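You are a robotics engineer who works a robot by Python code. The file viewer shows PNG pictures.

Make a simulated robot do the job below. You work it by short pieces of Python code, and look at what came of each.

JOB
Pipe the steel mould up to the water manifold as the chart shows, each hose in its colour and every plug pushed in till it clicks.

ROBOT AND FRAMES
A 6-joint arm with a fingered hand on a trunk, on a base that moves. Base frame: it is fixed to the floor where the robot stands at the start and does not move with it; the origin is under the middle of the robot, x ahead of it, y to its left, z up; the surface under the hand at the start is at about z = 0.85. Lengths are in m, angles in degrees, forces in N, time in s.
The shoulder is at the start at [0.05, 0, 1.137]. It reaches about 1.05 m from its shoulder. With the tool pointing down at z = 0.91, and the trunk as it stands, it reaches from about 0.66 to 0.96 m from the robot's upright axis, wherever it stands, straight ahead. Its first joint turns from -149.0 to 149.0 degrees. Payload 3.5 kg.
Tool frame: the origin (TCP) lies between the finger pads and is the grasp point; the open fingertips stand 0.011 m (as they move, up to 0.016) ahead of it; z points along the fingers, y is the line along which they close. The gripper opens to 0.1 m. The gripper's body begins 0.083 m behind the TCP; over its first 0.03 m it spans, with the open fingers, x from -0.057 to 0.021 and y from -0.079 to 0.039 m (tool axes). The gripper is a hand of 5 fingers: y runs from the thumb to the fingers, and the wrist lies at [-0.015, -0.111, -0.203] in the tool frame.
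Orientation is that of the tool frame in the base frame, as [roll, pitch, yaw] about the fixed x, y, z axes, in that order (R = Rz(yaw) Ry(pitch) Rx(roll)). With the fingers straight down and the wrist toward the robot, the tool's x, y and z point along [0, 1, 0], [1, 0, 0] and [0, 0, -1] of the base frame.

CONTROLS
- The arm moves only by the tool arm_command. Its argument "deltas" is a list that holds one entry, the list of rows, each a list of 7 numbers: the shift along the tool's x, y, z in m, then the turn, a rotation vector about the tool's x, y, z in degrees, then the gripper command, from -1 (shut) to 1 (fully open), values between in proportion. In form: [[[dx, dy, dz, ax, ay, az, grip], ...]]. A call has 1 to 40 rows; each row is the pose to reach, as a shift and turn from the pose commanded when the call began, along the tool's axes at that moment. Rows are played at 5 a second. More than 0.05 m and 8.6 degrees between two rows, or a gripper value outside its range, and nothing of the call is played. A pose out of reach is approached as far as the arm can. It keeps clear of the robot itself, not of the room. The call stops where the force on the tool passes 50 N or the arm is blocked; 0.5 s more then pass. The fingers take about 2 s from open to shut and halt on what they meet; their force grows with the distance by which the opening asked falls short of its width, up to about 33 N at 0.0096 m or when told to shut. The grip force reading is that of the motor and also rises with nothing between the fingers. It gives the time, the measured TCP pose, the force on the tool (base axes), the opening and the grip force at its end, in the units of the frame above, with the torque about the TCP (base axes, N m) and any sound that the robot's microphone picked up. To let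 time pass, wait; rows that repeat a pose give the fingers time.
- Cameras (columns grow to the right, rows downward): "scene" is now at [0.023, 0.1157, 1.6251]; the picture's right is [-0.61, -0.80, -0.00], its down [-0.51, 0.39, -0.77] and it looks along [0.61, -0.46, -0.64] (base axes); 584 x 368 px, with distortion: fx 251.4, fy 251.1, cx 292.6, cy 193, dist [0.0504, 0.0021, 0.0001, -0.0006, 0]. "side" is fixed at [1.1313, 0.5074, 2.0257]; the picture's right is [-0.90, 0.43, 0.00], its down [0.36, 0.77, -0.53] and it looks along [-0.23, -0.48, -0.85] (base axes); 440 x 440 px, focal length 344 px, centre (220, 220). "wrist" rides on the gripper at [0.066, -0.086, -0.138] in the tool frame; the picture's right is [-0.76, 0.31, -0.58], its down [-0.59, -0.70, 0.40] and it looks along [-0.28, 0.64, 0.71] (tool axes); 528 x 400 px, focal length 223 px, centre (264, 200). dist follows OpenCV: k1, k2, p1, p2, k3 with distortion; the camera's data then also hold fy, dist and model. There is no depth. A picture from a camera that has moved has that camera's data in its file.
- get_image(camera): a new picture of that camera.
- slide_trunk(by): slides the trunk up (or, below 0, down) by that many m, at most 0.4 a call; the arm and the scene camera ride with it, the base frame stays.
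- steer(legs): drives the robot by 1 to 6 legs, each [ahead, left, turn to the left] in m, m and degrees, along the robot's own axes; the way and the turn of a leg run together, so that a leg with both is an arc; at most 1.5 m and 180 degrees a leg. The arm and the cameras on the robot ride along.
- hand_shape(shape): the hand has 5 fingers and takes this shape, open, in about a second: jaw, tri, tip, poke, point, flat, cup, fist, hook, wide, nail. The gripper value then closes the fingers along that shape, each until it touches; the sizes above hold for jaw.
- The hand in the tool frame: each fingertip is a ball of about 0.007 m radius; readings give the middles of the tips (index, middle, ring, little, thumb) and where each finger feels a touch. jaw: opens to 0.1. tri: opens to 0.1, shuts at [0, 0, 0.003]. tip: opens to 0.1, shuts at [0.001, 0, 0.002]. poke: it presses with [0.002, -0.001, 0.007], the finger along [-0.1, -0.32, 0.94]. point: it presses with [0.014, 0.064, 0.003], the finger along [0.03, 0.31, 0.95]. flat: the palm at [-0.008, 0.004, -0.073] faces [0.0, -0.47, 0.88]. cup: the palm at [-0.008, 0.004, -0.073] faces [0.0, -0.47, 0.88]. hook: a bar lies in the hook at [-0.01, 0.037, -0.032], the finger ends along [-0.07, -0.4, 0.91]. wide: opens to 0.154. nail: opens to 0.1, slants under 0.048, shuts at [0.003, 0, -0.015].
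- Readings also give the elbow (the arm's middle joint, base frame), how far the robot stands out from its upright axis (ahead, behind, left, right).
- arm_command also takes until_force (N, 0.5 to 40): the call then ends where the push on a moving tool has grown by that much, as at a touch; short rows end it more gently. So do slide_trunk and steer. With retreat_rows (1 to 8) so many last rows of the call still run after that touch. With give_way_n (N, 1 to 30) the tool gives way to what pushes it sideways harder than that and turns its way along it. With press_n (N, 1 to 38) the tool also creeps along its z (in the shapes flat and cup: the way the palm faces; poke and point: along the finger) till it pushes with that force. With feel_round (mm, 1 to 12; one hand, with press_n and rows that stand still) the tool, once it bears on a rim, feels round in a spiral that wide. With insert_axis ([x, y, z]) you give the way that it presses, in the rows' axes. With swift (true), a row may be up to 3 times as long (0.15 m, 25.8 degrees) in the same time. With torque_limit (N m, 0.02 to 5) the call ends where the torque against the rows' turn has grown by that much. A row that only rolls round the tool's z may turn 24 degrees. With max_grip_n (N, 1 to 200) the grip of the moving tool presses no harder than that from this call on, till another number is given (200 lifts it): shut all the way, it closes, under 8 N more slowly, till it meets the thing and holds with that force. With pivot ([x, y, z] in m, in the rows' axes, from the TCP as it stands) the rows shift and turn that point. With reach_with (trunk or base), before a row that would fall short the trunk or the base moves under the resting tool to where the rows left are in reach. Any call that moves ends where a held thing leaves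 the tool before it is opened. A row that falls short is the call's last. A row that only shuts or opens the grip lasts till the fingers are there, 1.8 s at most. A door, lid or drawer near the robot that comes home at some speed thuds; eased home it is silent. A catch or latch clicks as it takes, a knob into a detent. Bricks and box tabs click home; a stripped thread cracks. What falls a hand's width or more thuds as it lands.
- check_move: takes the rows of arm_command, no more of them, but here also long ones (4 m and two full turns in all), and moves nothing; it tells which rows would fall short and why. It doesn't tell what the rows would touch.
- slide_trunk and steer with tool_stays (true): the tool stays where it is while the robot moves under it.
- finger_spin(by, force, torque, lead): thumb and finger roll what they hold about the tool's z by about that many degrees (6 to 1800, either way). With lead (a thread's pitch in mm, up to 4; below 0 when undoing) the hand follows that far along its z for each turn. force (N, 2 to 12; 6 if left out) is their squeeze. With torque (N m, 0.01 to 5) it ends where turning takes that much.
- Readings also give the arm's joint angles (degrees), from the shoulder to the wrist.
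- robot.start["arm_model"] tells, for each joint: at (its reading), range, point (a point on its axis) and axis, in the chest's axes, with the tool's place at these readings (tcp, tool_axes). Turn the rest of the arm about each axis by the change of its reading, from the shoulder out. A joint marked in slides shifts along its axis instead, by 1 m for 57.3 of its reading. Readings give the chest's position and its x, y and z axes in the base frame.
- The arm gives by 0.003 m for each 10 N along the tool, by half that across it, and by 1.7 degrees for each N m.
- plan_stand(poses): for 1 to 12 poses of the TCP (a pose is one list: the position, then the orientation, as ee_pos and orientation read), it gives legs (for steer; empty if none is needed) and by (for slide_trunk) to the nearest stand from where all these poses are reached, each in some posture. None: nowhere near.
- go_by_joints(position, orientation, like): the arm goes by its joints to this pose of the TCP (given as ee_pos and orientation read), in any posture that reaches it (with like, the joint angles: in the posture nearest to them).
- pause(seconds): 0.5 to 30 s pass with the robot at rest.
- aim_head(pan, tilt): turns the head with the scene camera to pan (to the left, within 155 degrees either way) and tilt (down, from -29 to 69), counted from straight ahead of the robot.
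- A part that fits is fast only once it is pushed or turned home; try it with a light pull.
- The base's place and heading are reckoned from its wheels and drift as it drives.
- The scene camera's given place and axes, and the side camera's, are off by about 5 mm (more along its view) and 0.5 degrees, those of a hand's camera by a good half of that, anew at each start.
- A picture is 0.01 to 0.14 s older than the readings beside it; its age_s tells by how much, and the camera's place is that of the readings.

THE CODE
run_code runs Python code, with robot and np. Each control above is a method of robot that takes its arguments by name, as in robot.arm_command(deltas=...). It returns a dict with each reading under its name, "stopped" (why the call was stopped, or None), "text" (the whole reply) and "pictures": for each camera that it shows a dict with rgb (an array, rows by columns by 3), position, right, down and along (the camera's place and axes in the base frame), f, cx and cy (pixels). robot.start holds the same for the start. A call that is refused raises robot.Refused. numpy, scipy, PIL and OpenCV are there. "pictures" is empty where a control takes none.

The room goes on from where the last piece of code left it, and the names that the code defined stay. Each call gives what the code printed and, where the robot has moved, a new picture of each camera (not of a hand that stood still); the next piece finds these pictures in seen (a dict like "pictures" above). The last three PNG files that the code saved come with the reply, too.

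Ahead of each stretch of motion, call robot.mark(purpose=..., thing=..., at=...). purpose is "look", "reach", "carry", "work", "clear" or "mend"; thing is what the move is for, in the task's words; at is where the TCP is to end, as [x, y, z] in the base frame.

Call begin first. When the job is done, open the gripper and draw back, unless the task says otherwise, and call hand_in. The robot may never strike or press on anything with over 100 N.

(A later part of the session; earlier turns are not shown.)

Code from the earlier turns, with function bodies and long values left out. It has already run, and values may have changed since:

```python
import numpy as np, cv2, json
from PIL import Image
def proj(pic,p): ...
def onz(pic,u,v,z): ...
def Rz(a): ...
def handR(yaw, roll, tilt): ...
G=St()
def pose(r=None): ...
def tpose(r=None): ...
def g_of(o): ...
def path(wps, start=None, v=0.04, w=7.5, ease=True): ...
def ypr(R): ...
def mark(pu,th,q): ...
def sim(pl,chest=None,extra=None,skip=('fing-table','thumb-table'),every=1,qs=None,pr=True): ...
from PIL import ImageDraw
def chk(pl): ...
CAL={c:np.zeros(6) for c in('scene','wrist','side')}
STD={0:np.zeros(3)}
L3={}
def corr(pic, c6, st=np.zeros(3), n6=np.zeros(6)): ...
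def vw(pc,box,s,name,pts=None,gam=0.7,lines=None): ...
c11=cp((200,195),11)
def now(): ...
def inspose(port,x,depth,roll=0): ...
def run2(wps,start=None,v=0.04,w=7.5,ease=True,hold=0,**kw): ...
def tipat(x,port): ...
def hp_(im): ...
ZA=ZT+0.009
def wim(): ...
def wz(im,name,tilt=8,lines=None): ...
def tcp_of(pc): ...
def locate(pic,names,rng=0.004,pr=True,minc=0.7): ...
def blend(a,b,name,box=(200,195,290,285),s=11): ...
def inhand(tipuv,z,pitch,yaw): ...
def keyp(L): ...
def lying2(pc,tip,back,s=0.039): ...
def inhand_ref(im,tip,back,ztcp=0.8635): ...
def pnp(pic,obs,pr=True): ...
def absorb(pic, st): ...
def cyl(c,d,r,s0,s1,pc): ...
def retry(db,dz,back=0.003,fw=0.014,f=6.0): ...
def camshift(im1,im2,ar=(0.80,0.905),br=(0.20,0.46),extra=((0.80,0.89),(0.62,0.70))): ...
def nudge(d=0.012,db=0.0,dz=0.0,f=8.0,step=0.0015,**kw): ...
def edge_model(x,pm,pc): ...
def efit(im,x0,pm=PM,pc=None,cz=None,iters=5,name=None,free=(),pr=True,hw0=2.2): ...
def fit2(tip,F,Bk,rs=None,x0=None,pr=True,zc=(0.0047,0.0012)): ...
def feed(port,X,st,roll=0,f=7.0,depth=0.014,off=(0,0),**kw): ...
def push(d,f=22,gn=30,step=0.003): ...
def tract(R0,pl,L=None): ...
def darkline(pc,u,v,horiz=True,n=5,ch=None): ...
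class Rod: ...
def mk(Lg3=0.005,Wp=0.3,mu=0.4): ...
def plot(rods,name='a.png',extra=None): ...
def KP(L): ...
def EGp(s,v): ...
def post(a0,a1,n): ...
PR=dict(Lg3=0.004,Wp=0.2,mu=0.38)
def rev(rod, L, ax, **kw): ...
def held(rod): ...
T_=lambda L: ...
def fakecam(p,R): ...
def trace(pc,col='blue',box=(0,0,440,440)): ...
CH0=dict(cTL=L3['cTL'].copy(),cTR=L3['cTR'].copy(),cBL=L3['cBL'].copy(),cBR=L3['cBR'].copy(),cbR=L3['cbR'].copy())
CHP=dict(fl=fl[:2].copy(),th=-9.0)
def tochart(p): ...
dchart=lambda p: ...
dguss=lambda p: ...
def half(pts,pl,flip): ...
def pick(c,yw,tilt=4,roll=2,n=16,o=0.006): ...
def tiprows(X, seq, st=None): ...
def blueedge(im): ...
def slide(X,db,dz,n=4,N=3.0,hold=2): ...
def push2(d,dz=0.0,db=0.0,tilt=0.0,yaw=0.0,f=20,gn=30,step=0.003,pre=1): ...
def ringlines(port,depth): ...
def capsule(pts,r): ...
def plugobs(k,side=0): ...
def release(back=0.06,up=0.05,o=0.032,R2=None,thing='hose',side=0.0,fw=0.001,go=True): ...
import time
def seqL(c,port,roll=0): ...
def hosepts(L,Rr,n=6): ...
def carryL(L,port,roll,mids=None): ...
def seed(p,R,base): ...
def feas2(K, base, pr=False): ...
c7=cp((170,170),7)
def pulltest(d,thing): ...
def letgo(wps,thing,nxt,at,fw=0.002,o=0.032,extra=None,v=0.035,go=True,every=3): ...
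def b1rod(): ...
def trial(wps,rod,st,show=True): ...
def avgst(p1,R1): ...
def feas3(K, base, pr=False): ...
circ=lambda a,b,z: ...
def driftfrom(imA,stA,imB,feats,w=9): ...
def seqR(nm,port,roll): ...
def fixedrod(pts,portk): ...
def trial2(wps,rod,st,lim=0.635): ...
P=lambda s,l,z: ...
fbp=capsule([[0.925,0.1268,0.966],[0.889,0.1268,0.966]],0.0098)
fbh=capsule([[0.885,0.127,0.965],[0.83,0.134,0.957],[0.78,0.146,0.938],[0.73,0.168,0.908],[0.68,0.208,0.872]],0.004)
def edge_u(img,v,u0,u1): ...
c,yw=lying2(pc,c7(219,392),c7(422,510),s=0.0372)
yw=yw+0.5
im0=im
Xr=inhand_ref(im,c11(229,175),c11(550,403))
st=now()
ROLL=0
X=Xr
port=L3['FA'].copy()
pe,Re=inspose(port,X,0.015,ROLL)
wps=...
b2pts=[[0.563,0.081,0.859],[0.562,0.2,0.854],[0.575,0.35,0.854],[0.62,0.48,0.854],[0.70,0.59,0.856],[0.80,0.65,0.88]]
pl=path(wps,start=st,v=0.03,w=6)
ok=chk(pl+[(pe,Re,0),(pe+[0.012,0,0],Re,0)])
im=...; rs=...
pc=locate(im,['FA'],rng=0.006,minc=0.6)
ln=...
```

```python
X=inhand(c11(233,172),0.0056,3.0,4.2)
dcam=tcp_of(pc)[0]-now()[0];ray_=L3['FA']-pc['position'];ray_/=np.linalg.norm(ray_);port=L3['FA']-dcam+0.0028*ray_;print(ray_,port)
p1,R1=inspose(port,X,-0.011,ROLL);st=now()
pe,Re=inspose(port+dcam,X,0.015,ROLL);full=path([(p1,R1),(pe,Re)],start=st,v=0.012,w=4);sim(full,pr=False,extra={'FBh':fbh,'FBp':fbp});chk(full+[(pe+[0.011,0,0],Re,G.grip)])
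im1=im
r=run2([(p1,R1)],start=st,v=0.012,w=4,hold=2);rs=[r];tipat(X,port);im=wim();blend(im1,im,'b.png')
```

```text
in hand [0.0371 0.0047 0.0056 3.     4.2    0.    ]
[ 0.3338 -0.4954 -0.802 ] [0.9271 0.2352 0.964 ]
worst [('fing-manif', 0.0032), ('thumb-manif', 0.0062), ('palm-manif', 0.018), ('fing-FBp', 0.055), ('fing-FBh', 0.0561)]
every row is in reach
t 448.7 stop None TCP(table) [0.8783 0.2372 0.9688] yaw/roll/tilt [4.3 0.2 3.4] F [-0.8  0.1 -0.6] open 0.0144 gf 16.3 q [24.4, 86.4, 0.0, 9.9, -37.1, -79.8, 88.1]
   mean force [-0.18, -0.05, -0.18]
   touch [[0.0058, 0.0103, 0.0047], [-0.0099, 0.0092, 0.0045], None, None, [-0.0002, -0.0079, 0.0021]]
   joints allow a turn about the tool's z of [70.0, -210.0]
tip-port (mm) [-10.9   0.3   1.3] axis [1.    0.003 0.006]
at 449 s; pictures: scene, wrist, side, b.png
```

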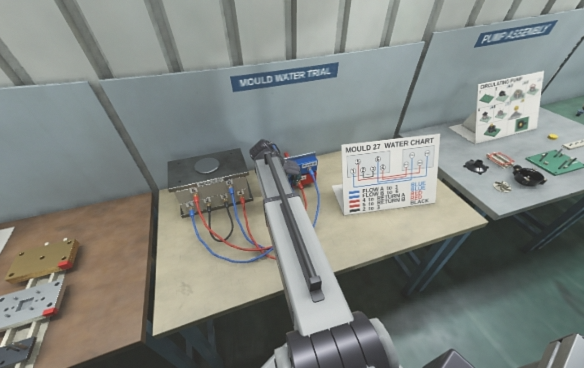

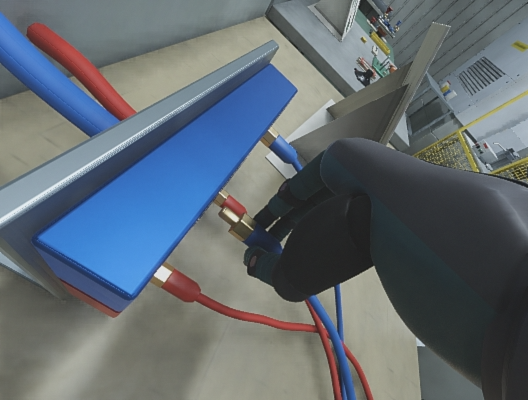

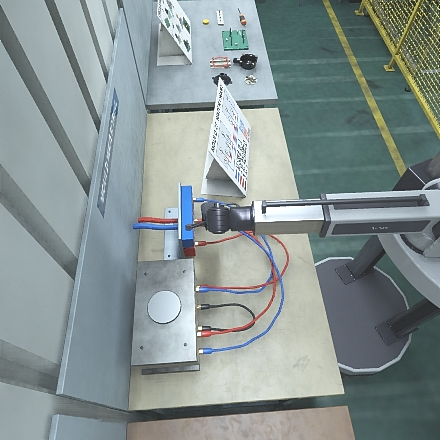

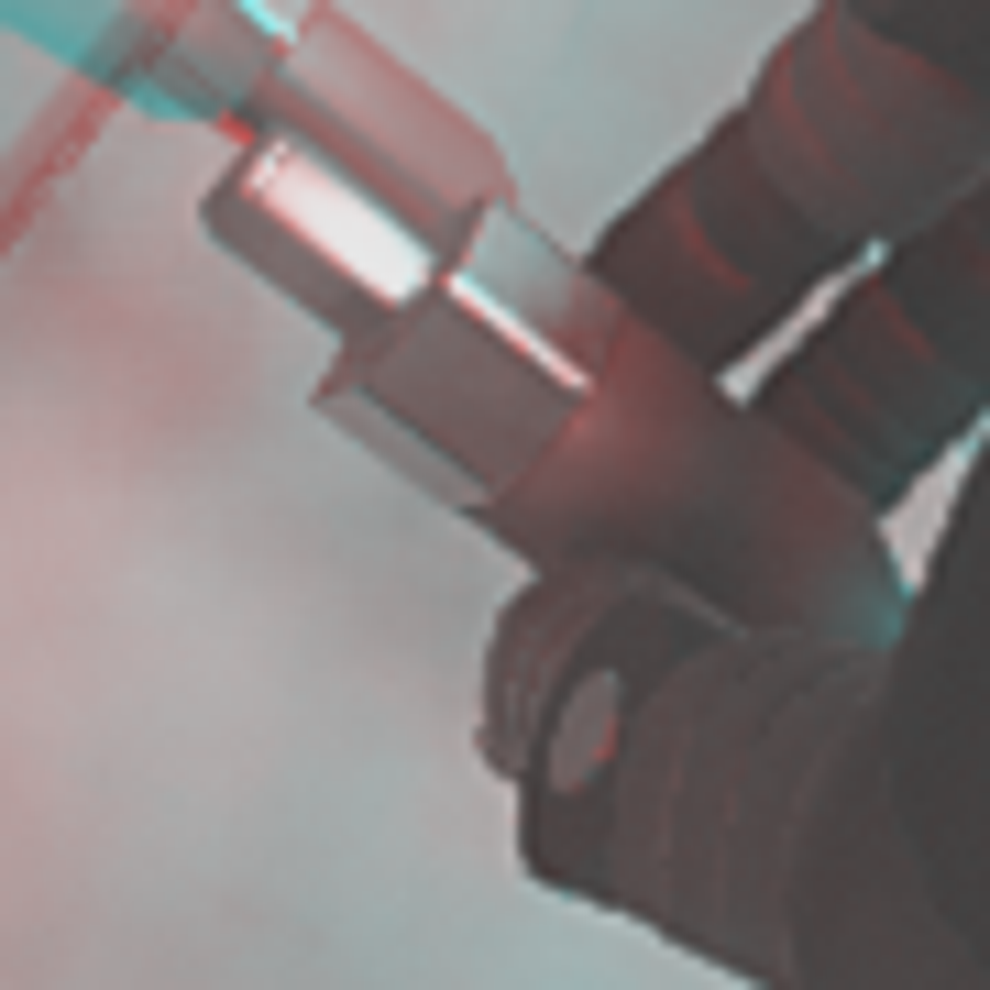

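```python
X=inhand(c11(235,171),0.0055,3.0,4.2)
mark('work','second blue hose plug into FLOW A',inspose(port,X,0.014,ROLL)[0])
im1=im;r=feed(port,X,avgst(p1,R1),roll=ROLL,f=5.0,depth=0.012,off=(0,-0.0003));im=wim();blend(im1,im,'b.png')
```

```text
in hand [0.037  0.0048 0.0055 3.     4.2    0.    ]
t 450.9 stop stopped in row 8: the force on the tool changed by as much as was asked; the commanded pose now lies on the row's line, as far along as the tool got TCP(table) [0.8932 0.2364 0.9675] yaw/roll/tilt [4.3 0.2 3.4] F [-0.2 -0.4 -0.4] open 0.0142 gf 16.0 q [24.4, 86.3, 0.0, 10.8, -37.1, -79.8, 88.1]
   touch [[0.0065, 0.0099, 0.0023], [-0.01, 0.009, 0.0037], None, None, [0.0001, -0.0076, 0.0026]]
   joints allow a turn about the tool's z of [60.0, -210.0]
   stopped in row 8 the force on the tool changed by as much as was asked; the commanded pose now lies on the row's line, as far along as the tool got
rows 9
tip-port (mm) [ 4.5 -0.3 -0.4] axis [1.    0.001 0.007]
at 451 s; pictures: scene, wrist, side, b.png
```

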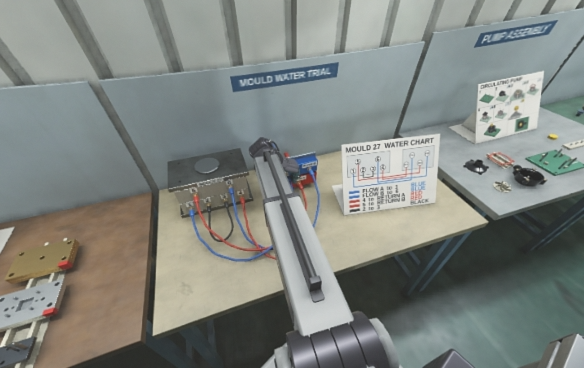

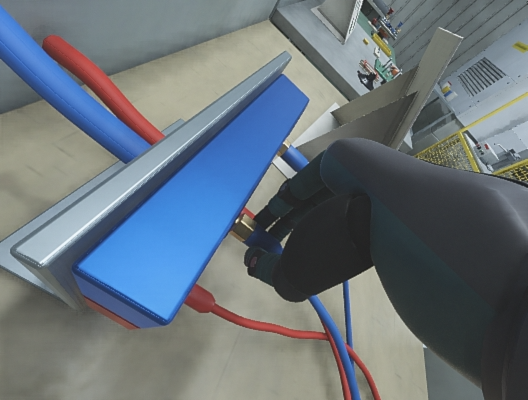

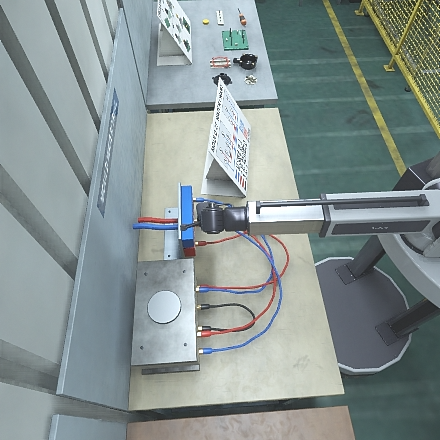

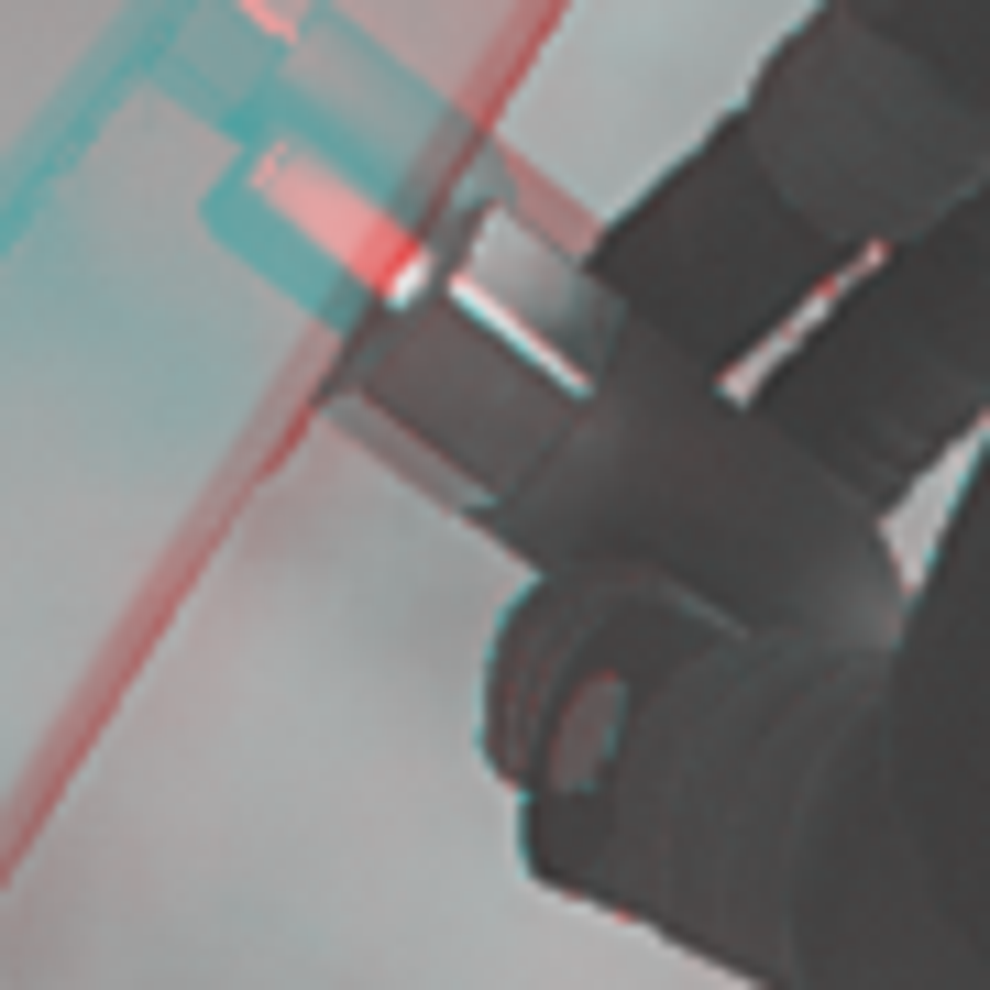

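```python
G.grip=g_of(0.001)
r=push2(0.018,0.0,0.0,f=28,step=0.0022,pre=2)
if 'snap' in r['text']:
    F=-(np.array(r['force'])@G.RT)[0];r=pulltest(0.0004*F+0.0047,'second blue hose plug at FLOW A')
```

```text
t 453.6 stop None TCP(table) [0.907  0.2361 0.9676] yaw/roll/tilt [3.4 0.1 2.5] F [-11.4  -2.5  -0.5] open 0.0032 gf 30.4 q [24.3, 86.5, 0.0, 11.8, -37.1, -81.0, 88.3]
   touch [[0.0089, 0.0098, 0.0032], [-0.0129, 0.0089, 0.0059], [-0.0238, 0.0057, 0.003], None, [-0.0051, -0.0078, 0.003]]
   joints allow a turn about the tool's z of [60.0, -210.0]
   heard snap
tip-port (mm) [16.6 -2.1 -0.5] axis [ 1.    -0.01  -0.003]
t 455.1 stop None TCP(table) [0.9049 0.2376 0.9682] yaw/roll/tilt [4.4 0.1 3.4] F [ 5.5 -0.6  2.1] open 0.0016 gf 30.2 q [24.3, 86.5, 0.0, 11.4, -37.0, -80.0, 87.9]
   mean force [4.82, -2.83, 3.09]
   touch [[0.0073, 0.0095, 0.0029], [-0.0137, 0.0078, 0.0058], [-0.0229, 0.0033, 0.0036], None, [-0.0032, -0.0092, 0.0042]]
   joints allow a turn about the tool's z of [60.0, -210.0]
mean F [ 5.5 -0.9  3.1]
tip-port (mm) [15.1 -0.9  2.1] axis [1.    0.003 0.006]
at 455 s; pictures: scene, wrist, side
```

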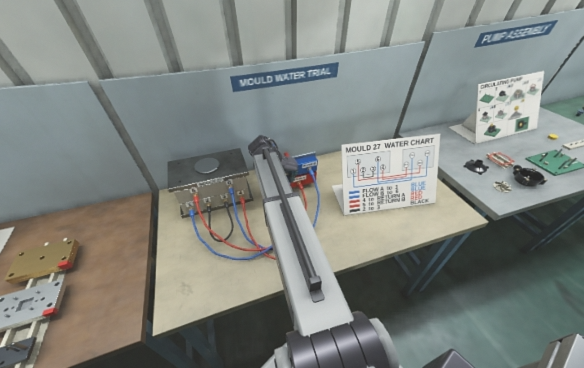

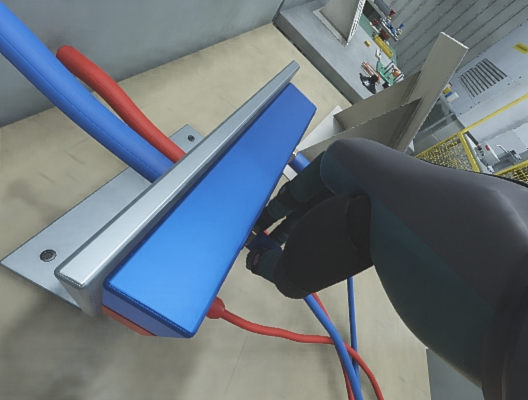

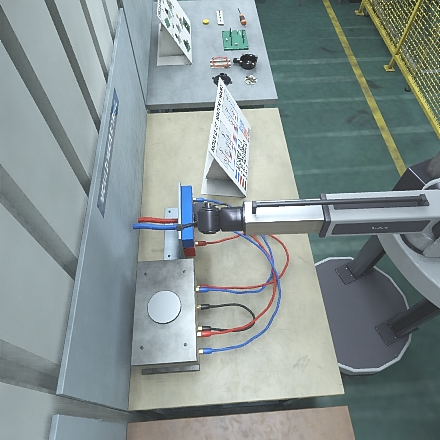

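```python
r=release(back=0.085,up=0.085,side=-0.03,R2=handR(20,-4,10),fw=0.001,thing='second blue hose at FLOW A')
im=wim();pc=corr(im,CAL['wrist'],STD[G.stand]);ln=[]
for k in('FB','RA','RB','FA'): ln+=ringlines(L3[k]+[0.001,0,0],0.0135)[:2]
vw(pc,(20,110,260,340),4,'a.png',{},lines=ln)
print(CH0)
```

```text
worst [('fing-manif', 0.0007), ('thumb-manif', 0.004), ('palm-manif', 0.0179), ('wrist-manif', 0.0727), ('cam-manif', 0.0852)]
t 457.5 stop None TCP(table) [0.8178 0.2077 1.0514] yaw/roll/tilt [19.7 -3.7  9.6] F [ 0.5  0.3 -0.2] open 0.0334 gf 0.0 q [31.6, 94.7, 0.0, 4.4, -25.6, -71.2, 66.7]
   joints allow a turn about the tool's z of [70.0, -180.0]
{'cTL': array([0.7865, 0.3269, 1.1157]), 'cTR': array([ 0.7879, -0.092 ,  1.1154]), 'cBL': array([0.6378, 0.3266, 0.8521]), 'cBR': array([ 0.6378, -0.0919,  0.8545]), 'cbR': array([ 0.8287, -0.091 ,  0.8514])}
at 458 s; pictures: scene, wrist, side, a.png
```

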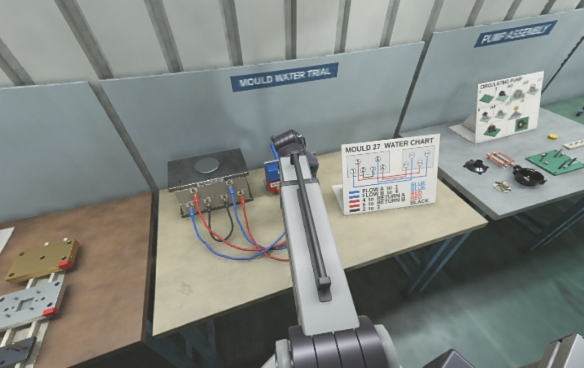

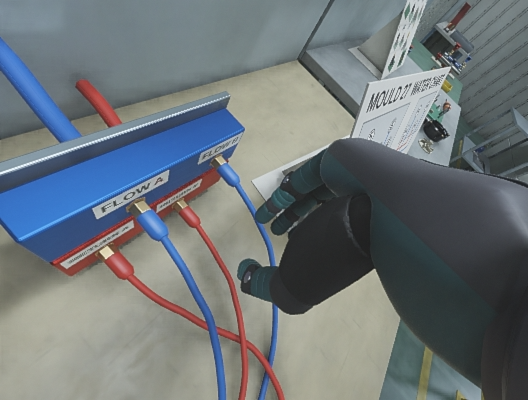

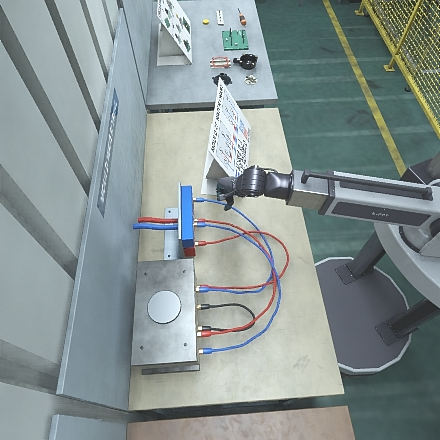

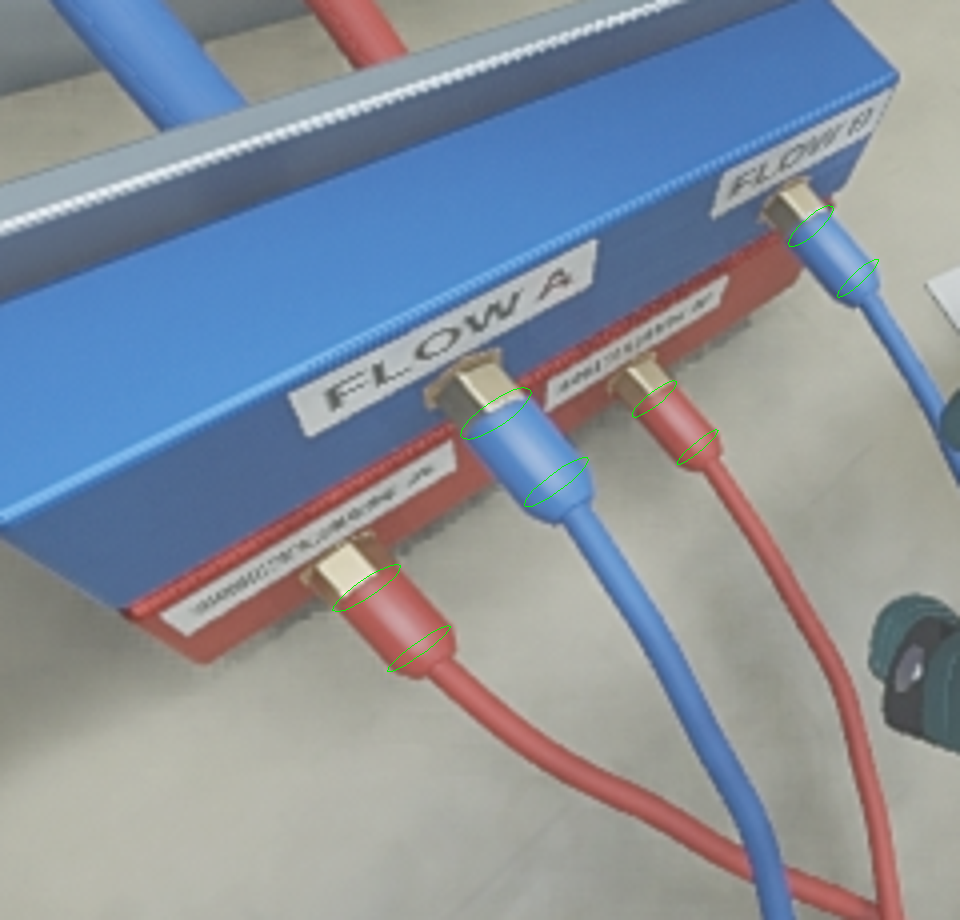

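```python
ims=[]
for k in('FA','FB','RA','RB'):
    u=proj(pc,L3[k]+[-0.008,0,0]);h=int(0.024*223/((L3[k]-pc['position'])@pc['along']));s=max(4,500//(2*h))
    vw(pc,(u[0]-h,u[1]-h,u[0]+h,u[1]+h),s,'t.png',{},lines=ringlines(L3[k]+[0.001,0,-0.001],0.0135)[:1]);ims.append(Image.open('t.png').resize((500,500),Image.BICUBIC))
o=Image.new('RGB',(1000,1000));[o.paste(a,(500*(i%2),500*(i//2))) for i,a in enumerate(ims)];o.save('a.png')
```

```text
at 458 s; pictures: t.png, a.png
```

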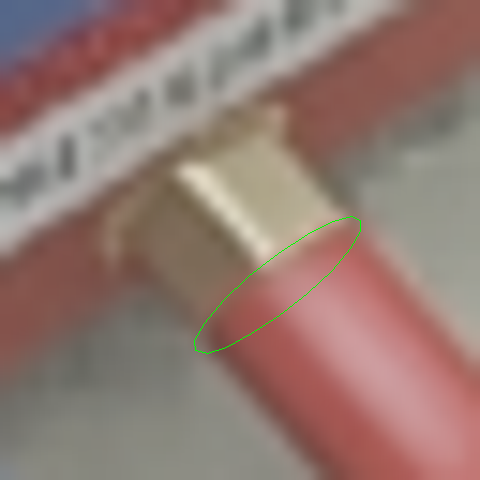

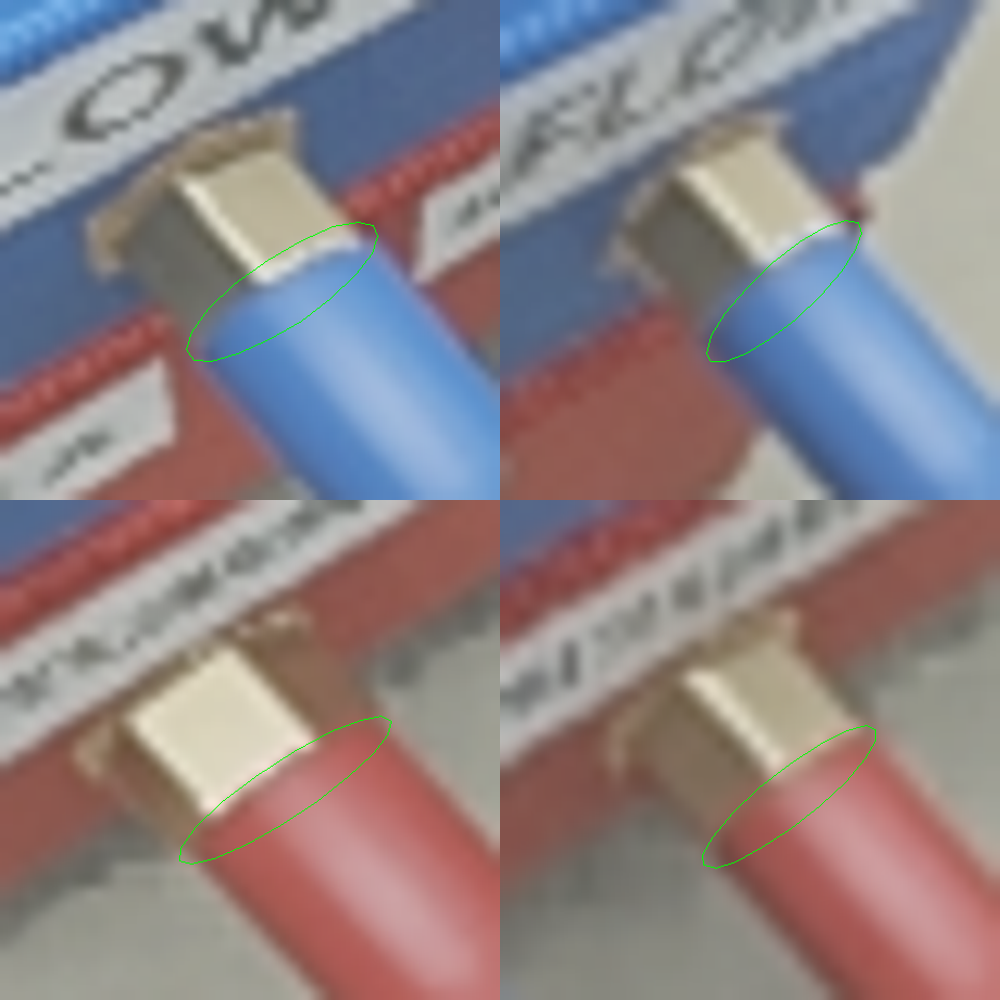

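```python
avg=np.mean([wim()['rgb'].astype(float) for _ in range(6)],0);pa=dict(pc);pa['rgb']=avg
cps={};ims=[]
for k in('FA','FB'):
    u=proj(pc,L3[k]+[-0.005,0,0]);h=int(0.019*223/((L3[k]-pc['position'])@pc['along']));s=max(4,700//(2*h))
    cps[k]=vw(pa,(u[0]-h,u[1]-h,u[0]+h,u[1]+h),s,k+'.png',{},gam=0.8)
```

```text
at 458 s; pictures: FA.png, FB.png
```

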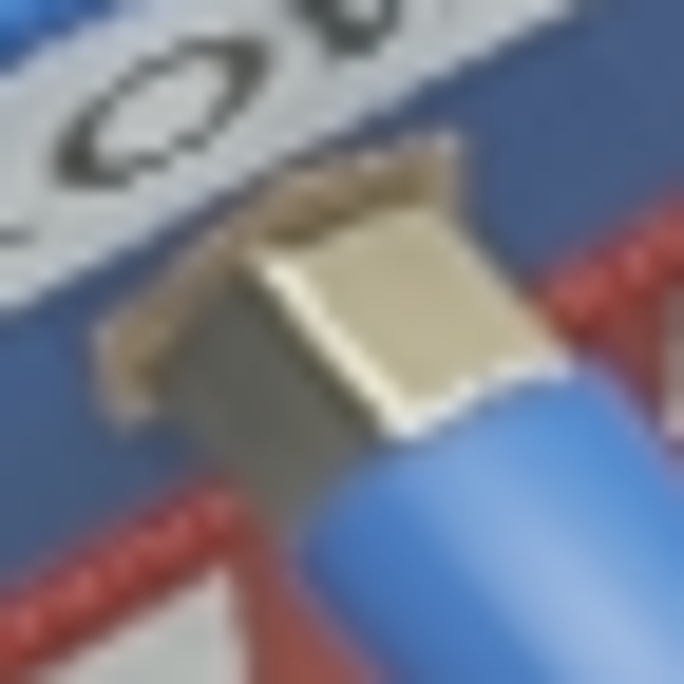

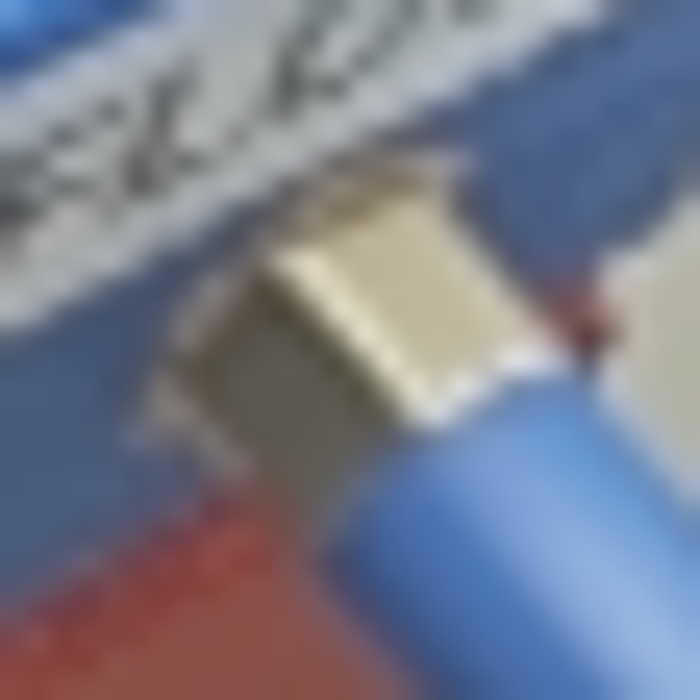

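```python
CHP_now=dict(fl=np.array([0.7166,0.046]),th=-10.8)
def c2t(q,C=None):
    C=C or CHP;q=np.array(q,float);c_,s_=np.cos(np.radians(C['th'])),np.sin(np.radians(C['th']));d=q[...,:2]-[0.6378,0.327];o=q.copy()
    o[...,0]=C['fl'][0]+c_*d[...,0]-s_*d[...,1];o[...,1]=C['fl'][1]+s_*d[...,0]+c_*d[...,1];return o
CEN=np.array([0.733,0.1175,0.85])
def chpose(da,db,th):
    C=dict(fl=np.zeros(2),th=th);C['fl']=(CEN+[da,db,0])[:2]-c2t(CEN,C)[:2];return C
def setposts(rod):
    Rr=Rz(CHP['th']);e=np.array([0.757,0,1.07])-[0.816,0,0.858];e/=np.linalg.norm(e);ng=np.array([e[2],0,-e[0]])
    rod.posts=[(c2t([0.633,0.327,0.85]),c2t([0.785,0.327,1.121]),Rr@[0,1,0]),(c2t([0.818,0.242,0.85]),c2t([0.757,0.242,1.07]),Rr@ng)]
def contactF(s):
    X=np.vstack([s.x0,s.X]);out=[]
    for (a0,a1,nrm) in s.posts:
        e=a1-a0;Le=np.linalg.norm(e);e=e/Le;m=np.cross(e,nrm);h=(X-a0)@m
        for i in np.where(h[:-1]*h[1:]<0)[0]:
            f=h[i]/(h[i]-h[i+1]);c=X[i]+f*(X[i+1]-X[i]);u=(c-a0)@e;q=0.004-(c-a0)@nrm
            if 0<q<0.05 and -0.01<u<Le: sg=X[i+1]-X[i];gg=nrm-m*(sg@nrm)/(sg@m);out.append((c,-80*q*gg))
    f=lambda X:np.minimum(dchart(X),dguss(X));d=f(s.X);q=np.maximum(0.012-d,0)
    for i in np.where(q>0)[0]:
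        g=np.array([(f(s.X[i:i+1]+e*1e-3)-f(s.X[i:i+1]-e*1e-3))[0]/2e-3 for e in np.eye(3)]);out.append((s.X[i],-30*q[i]*g))
    return out
def mkrod(m,p,mids):
    M=L3[m];P=L3[p];r=Rod([M+[-0.043,0,0],M+[-0.07,0,-0.002]]+mids+[P+[-0.043,0,0],P+[0.014,0,0]],n=36,**PR);r.end=np.array([P+[-0.043,0,0],P+[0.014,0,0]]);r.key=(M+[-0.043,0,0],np.array([-1.,0,0]));return r
def rods0():
    return [mkrod('FB','p6',[[0.73,0.168,0.908],[0.64,0.25,0.858],[0.62,0.35,0.855],[0.68,0.45,0.88],[0.8,0.48,0.95]]),
            mkrod('RB','p5',[[0.74,0.22,0.87],[0.65,0.32,0.86],[0.64,0.44,0.86],[0.72,0.55,0.9],[0.8,0.61,0.95]]),
            mkrod('FA','p1',[[0.74,0.27,0.92],[0.65,0.35,0.87],[0.62,0.46,0.86],[0.69,0.59,0.856],[0.8,0.65,0.88]]),
            mkrod('RA','p4',[[0.76,0.25,0.87],[0.64,0.23,0.865],[0.565,0.30,0.856],[0.63,0.42,0.86],[0.78,0.45,0.88]])]
def simchart(keys,rods=None,n=8,pr=True):
    rods=rods or rods0();log=[]
    for k0,k1 in zip(keys[:-1],keys[1:]):
        for t in np.arange(1,n+1)/n:
            k=np.array(k0)*(1-t)+np.array(k1)*t;CHP.update(chpose(*k))
            for r_ in rods:
                setposts(r_)
                for _ in range(3 if t==1 else 1): r_.step(*r_.key,it=200)
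        Fs=[contactF(r_) for r_ in rods];F=sum((f for L in Fs for c,f in L),np.zeros(3));M=sum((np.cross(c-c2t(CEN),f) for L in Fs for c,f in L),np.zeros(3))
        if pr: print(np.round(k,3),'F',F.round(2),'Mz',M[2].round(3),[np.round(sum((f for c,f in L),np.zeros(3))[:2],2).tolist() for L in Fs])
    return rods
def plotc(rods,name):
    plot(rods,name);im_=Image.open(name);d=ImageDraw.Draw(im_);S=900;Xp=lambda a,b:((1.1-b)*S*0.72,(1.15-a)*S*0.72*1.3)
    d.line([Xp(*c2t([a,b,0])[:2]) for a,b in[(0.638,0.327),(0.828,0.327),(0.828,-0.092),(0.638,-0.092),(0.638,0.327)]],fill='black',width=2);d.line([Xp(*c2t([a,0.242,0])[:2]) for a in(0.638,0.816)],fill='black',width=2);im_.save(name)
k0=list(c2t(CEN,CHP_now)[:2]-CEN[:2])+[-10.8];print(k0)
t0=time.time()
rods=simchart([k0,k0,(-0.01,-0.21,0),(-0.035,-0.14,10),(-0.035,-0.07,15),(-0.03,0.0,15),(-0.028,-0.015,15)]);plotc(rods,'a.png');print(time.time()-t0)
CHP.update(CHP_now)
```

```text
[np.float64(0.03785736086366187), np.float64(-0.29512788017622127), -10.8]
[  0.038  -0.295 -10.8  ] F [0. 0. 0.] Mz 0.0 [[0.0, 0.0], [0.0, 0.0], [0.0, 0.0], [0.0, 0.0]]
[-0.01 -0.21  0.  ] F [0. 0. 0.] Mz 0.0 [[0.0, 0.0], [0.0, 0.0], [0.0, 0.0], [0.0, 0.0]]
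[-0.035 -0.14  10.   ] F [0. 0. 0.] Mz 0.0 [[0.0, 0.0], [0.0, 0.0], [0.0, 0.0], [0.0, 0.0]]
[-0.035 -0.07  15.   ] F [-0.04 -0.34 -0.04] Mz -0.005 [[-0.04, -0.34], [0.0, 0.0], [0.0, 0.0], [0.0, 0.0]]
[-0.03  0.   15.  ] F [-0.75 -0.82 -0.26] Mz 0.075 [[-0.34, -0.52], [-0.46, -0.1], [0.0, 0.0], [0.05, -0.19]]
[-0.028 -0.015 15.   ] F [-0.56 -0.48 -0.18] Mz 0.059 [[-0.51, -0.23], [-0.05, -0.25], [0.0, 0.0], [0.0, 0.0]]
6.028135776519775
at 458 s; pictures: a.png
```

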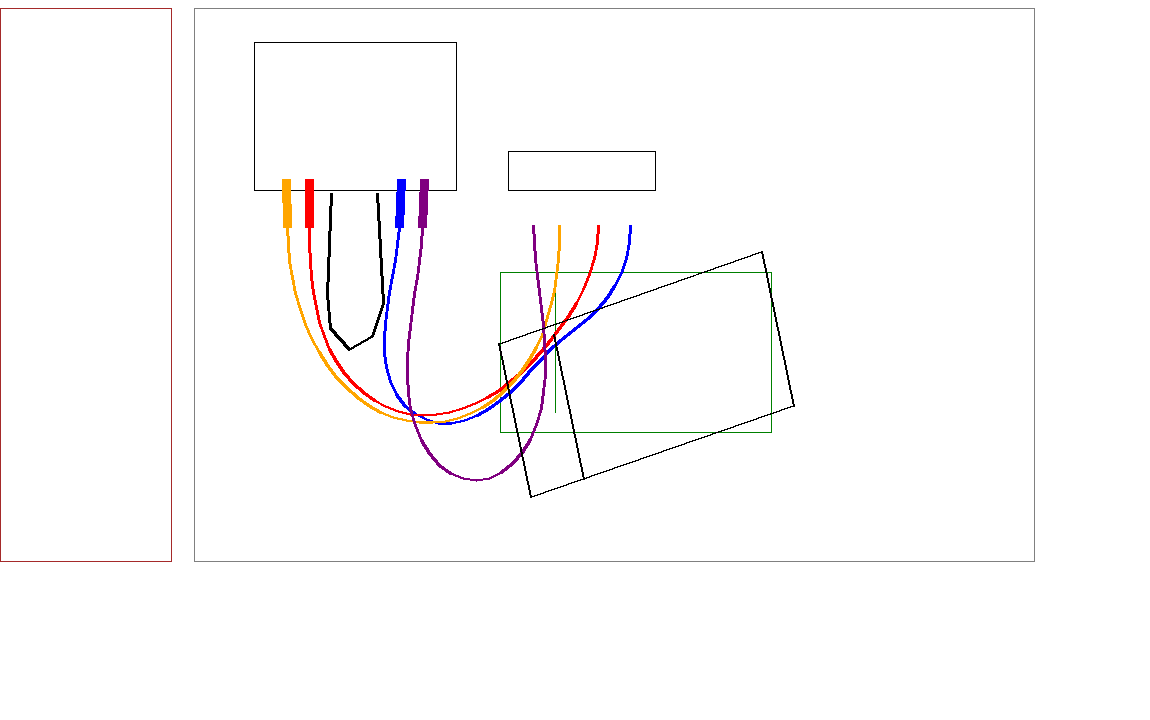

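```python
def disp(k): C=chpose(*k);return [round(float(np.linalg.norm(c2t([a,0.1175,0.85],C)-[a,0.1175,0.85])),3) for a in(0.638,0.69,0.733,0.79,0.828)]
for k in [(0,0,0),(-0.04,0,0),(-0.028,-0.028,0),(-0.035,-0.008,8),(-0.03,-0.008,12),(-0.036,0.0,12),(-0.03,0.0,17),(-0.03,0.005,21),(-0.015,-0.012,17)]:
    ov=(k[0]+0.008,k[1]+0.02,k[2]-2)
    rods=simchart([k0,k0,(-0.01,-0.21,0),(-0.035,-0.12,k[2]),ov],pr=False);print(disp(k),end=' ');simchart([ov,k],rods=rods,n=4)
CHP.update(CHP_now)
for r_,RT_,t_ in G.log:
    p=(np.array(r_['ee_pos'])-t_)@RT_
    if p[2]>1.07 and r_['clock']<200: print(r_['clock'],p.round(3),ypr(RT_.T@pose(r_)[1]).round(0),(np.array(r_['force'])@RT_).round(1),(np.array(r_['mean force'])@RT_).round(1) if 'mean force' in r_ else '',r_['opening'],r_['gripper_force'],r_.get('touch'),r_.get('torque'))
```

```text
[0.0, 0.0, 0.0, 0.0, 0.0] [0. 0. 0.] F [-1.08 -0.67  0.03] Mz 0.13 [[-0.28, -0.01], [-0.8, -0.5], [0.0, -0.05], [0.01, -0.11]]
[0.04, 0.04, 0.04, 0.04, 0.04] [-0.04  0.    0.  ] F [-0.19 -0.29 -0.05] Mz -0.011 [[0.0, 0.1], [-0.19, -0.4], [0.0, 0.0], [0.0, 0.0]]
[0.04, 0.04, 0.04, 0.04, 0.04] [-0.028 -0.028  0.   ] F [-0.2  -0.17 -0.05] Mz 0.009 [[0.0, 0.04], [-0.2, -0.21], [0.0, 0.0], [0.0, 0.0]]
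[0.04, 0.037, 0.036, 0.036, 0.036] [-0.035 -0.008  8.   ] F [-0.65 -0.59 -0.2 ] Mz 0.057 [[-0.27, -0.51], [-0.38, -0.08], [0.0, 0.0], [0.0, 0.0]]
[0.039, 0.034, 0.031, 0.031, 0.034] [-0.03  -0.008 12.   ] F [-0.65 -0.47 -0.2 ] Mz 0.067 [[-0.49, -0.18], [-0.17, -0.24], [0.0, 0.0], [0.01, -0.05]]
[0.039, 0.036, 0.036, 0.039, 0.043] [-0.036  0.    12.   ] F [-0.53 -0.78 -0.19] Mz 0.037 [[-0.32, -0.4], [-0.25, -0.2], [0.0, 0.0], [0.04, -0.18]]
[0.038, 0.031, 0.03, 0.037, 0.044] [-0.03  0.   17.  ] F [-0.76 -0.5  -0.24] Mz 0.09 [[-0.5, -0.14], [-0.25, -0.13], [0.0, 0.0], [-0.01, -0.24]]
[0.037, 0.029, 0.03, 0.042, 0.053] [-0.03   0.005 21.   ] F [-0.46 -0.76 -0.2 ] Mz 0.048 [[-0.26, -0.38], [-0.22, -0.15], [0.0, 0.0], [0.01, -0.23]]
[0.041, 0.028, 0.019, 0.018, 0.025] [-0.015 -0.012 17.   ] F [-0.74 -0.17 -0.21] Mz 0.098 [[-0.48, 0.02], [-0.26, -0.19], [0.0, 0.0], [0.0, 0.0]]
2.7 [ 0.844 -0.686  1.26 ] [111.   0.   0.] [-1.5  0.9 -0.6]  0.0999 0.1 None [0.03, -0.02, 0.0]
25.6 [0.721 0.081 1.279] [ 5.  0. 46.] [-0.5 -1.  -1.1]  0.0099 15.9 [[0.0059, 0.009, 0.0039], [-0.011, 0.0099, 0.0062], None, None, [0.0002, -0.0085, 0.0038]] [0.0, -0.06, -0.02]
29.4 [0.687 0.747 1.28 ] [ 5.  0. 46.] [-0.3 -0.1 -0.7]  0.008 15.7 [[0.0058, 0.0074, 0.0041], [-0.0109, 0.0073, 0.0067], None, None, [0.0005, -0.0073, 0.0046]] [0.0, -0.01, 0.03]
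190.3 [0.803 0.17  1.139] [ 90. -30.  -0.] [0.1 0.1 0.4]  0.0405 0.0 None [-0.02, 0.01, 0.01]
191.9 [0.779 0.169 1.093] [ 90. -29.   0.] [-0.2 -0.2  0. ]  0.0302 0.0 None [0.02, 0.03, 0.0]
194.2 [0.779 0.169 1.093] [ 90. -29.   0.] [ 0.5 -0.  -0.8] [0.2 0.  0.1] 0.0037 0.1 [None, None, [-0.0283, -0.0002, 0.0008], None, None] [0.02, -0.01, 0.02]
195.1 [0.778 0.169 1.093] [ 90. -29.   0.] [ 0.2  0.2 -0.6] [ 0.2 -0.   0. ] 0.0004 14.7 [[0.006, -0.0002, 0.0009], [-0.011, -0.001, 0.0028], [-0.0265, -0.0007, 0.0008], [-0.0434, -0.0015, -0.0119], [0.0002, -0.0028, 0.0022]] [0.06, -0.01, 0.08]
196.2 [0.785 0.128 1.094] [ 90. -30.   0.] [0.  0.5 0.4]  0.0005 15.1 [[0.005, -0.0003, 0.0014], [-0.011, -0.0011, 0.0036], [-0.0272, -0.0022, -0.0006], None, [0.0003, -0.0035, 0.0016]] [0.03, -0.02, -0.03]
at 458 s; pictures: none, as the robot has not moved
```

```python
k=(-0.028,-0.028,0)
rods=simchart([k0,k0,(-0.01,-0.21,0),(-0.035,-0.12,0),(-0.035,-0.06,0),(-0.02,-0.008,-2),k],n=10);plotc(rods,'a.png')
print(rods[0].X[:12].round(3))
CHP.update(CHP_now)
for r_,RT_,t_ in G.log:
    if 196<r_['clock']<206: p=(np.array(r_['ee_pos'])-t_)@RT_;print(r_['clock'],p.round(3),ypr(RT_.T@pose(r_)[1]).round(0),(np.array(r_['force'])@RT_).round(1),(np.array(r_['mean force'])@RT_).round(1) if 'mean force' in r_ else '',r_['opening'],r_['gripper_force'],r_.get('touch'),r_.get('torque'))
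```

```text
[  0.038  -0.295 -10.8  ] F [0. 0. 0.] Mz 0.0 [[0.0, 0.0], [0.0, 0.0], [0.0, 0.0], [0.0, 0.0]]
[-0.01 -0.21  0.  ] F [0. 0. 0.] Mz 0.0 [[0.0, 0.0], [0.0, 0.0], [0.0, 0.0], [0.0, 0.0]]
[-0.035 -0.12   0.   ] F [0. 0. 0.] Mz 0.0 [[0.0, 0.0], [0.0, 0.0], [0.0, 0.0], [0.0, 0.0]]
[-0.035 -0.06   0.   ] F [-0.58 -0.42 -0.17] Mz 0.045 [[-0.58, -0.42], [0.0, 0.0], [0.0, 0.0], [0.0, 0.0]]
[-0.02  -0.008 -2.   ] F [-1.51 -1.23 -0.11] Mz 0.165 [[-0.73, -0.43], [-0.56, -0.51], [0.0, 0.0], [-0.22, -0.29]]
[-0.028 -0.028  0.   ] F [-0.53 -0.81 -0.15] Mz 0.013 [[-0.33, -0.6], [-0.2, -0.21], [0.0, 0.0], [0.0, 0.0]]
[[0.862 0.13  0.965]
 [0.844 0.137 0.961]
 [0.828 0.148 0.956]
 [0.813 0.16  0.95 ]
 [0.801 0.175 0.942]
 [0.789 0.189 0.935]
 [0.778 0.204 0.927]
 [0.767 0.218 0.918]
 [0.754 0.231 0.909]
 [0.742 0.244 0.9  ]
 [0.728 0.257 0.891]
 [0.715 0.269 0.883]]
196.2 [0.785 0.128 1.094] [ 90. -30.   0.] [0.  0.5 0.4]  0.0005 15.1 [[0.005, -0.0003, 0.0014], [-0.011, -0.0011, 0.0036], [-0.0272, -0.0022, -0.0006], None, [0.0003, -0.0035, 0.0016]] [0.03, -0.02, -0.03]
200.5 [ 0.824 -0.125  1.097] [ 94. -29.  -1.] [ 0.6 -0.4 -1.3] [-0.2  0.1 -2. ] 0.0001 14.8 [[0.0062, 0.0004, 0.002], [-0.0101, -0.0029, 0.0028], [-0.0266, -0.0064, 0.0008], None, [-0.0007, -0.0029, 0.0025]] [-0.01, 0.0, 0.0]
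202.7 [ 0.821 -0.126  1.093] [ 94. -29.  -1.] [ 0.2 -0.6 -0.1] [ 0.  -0.1 -0.2] 0.0365 0.2 None [-0.01, -0.03, -0.01]
at 458 s; pictures: a.png
```

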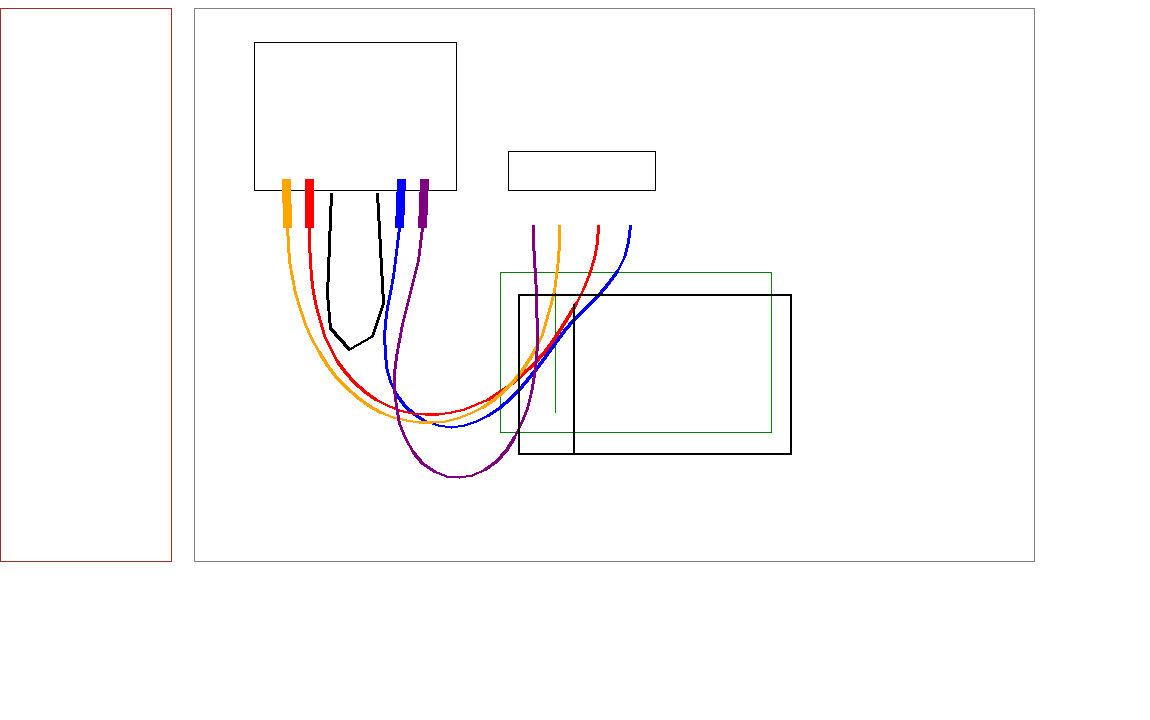

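```python
sd=corr(seen['side'],CAL['side']);sc=corr(seen['scene'],CAL['scene'],STD[G.stand])
def chlines(C):
    f=lambda L:[c2t(q,C) for q in L]
    return [f([[0.6378,0.327,0.852],[0.787,0.327,1.1157],[0.787,-0.092,1.1157],[0.6378,-0.092,0.852],[0.6378,0.327,0.852]]),f([[0.6378,0.327,0.852],[0.828,0.327,0.852],[0.828,-0.092,0.852]])]
ca=vw(sd,(190,65,270,205),7,'a.png',{},lines=chlines(CHP_now));cb=vw(sc,(325,125,450,225),8,'b.png',{},lines=chlines(CHP_now));cw=vw(pc,(240,55,460,205),5,'c.png',{},lines=chlines(CHP_now))
```

```text
at 458 s; pictures: a.png, b.png, c.png
```

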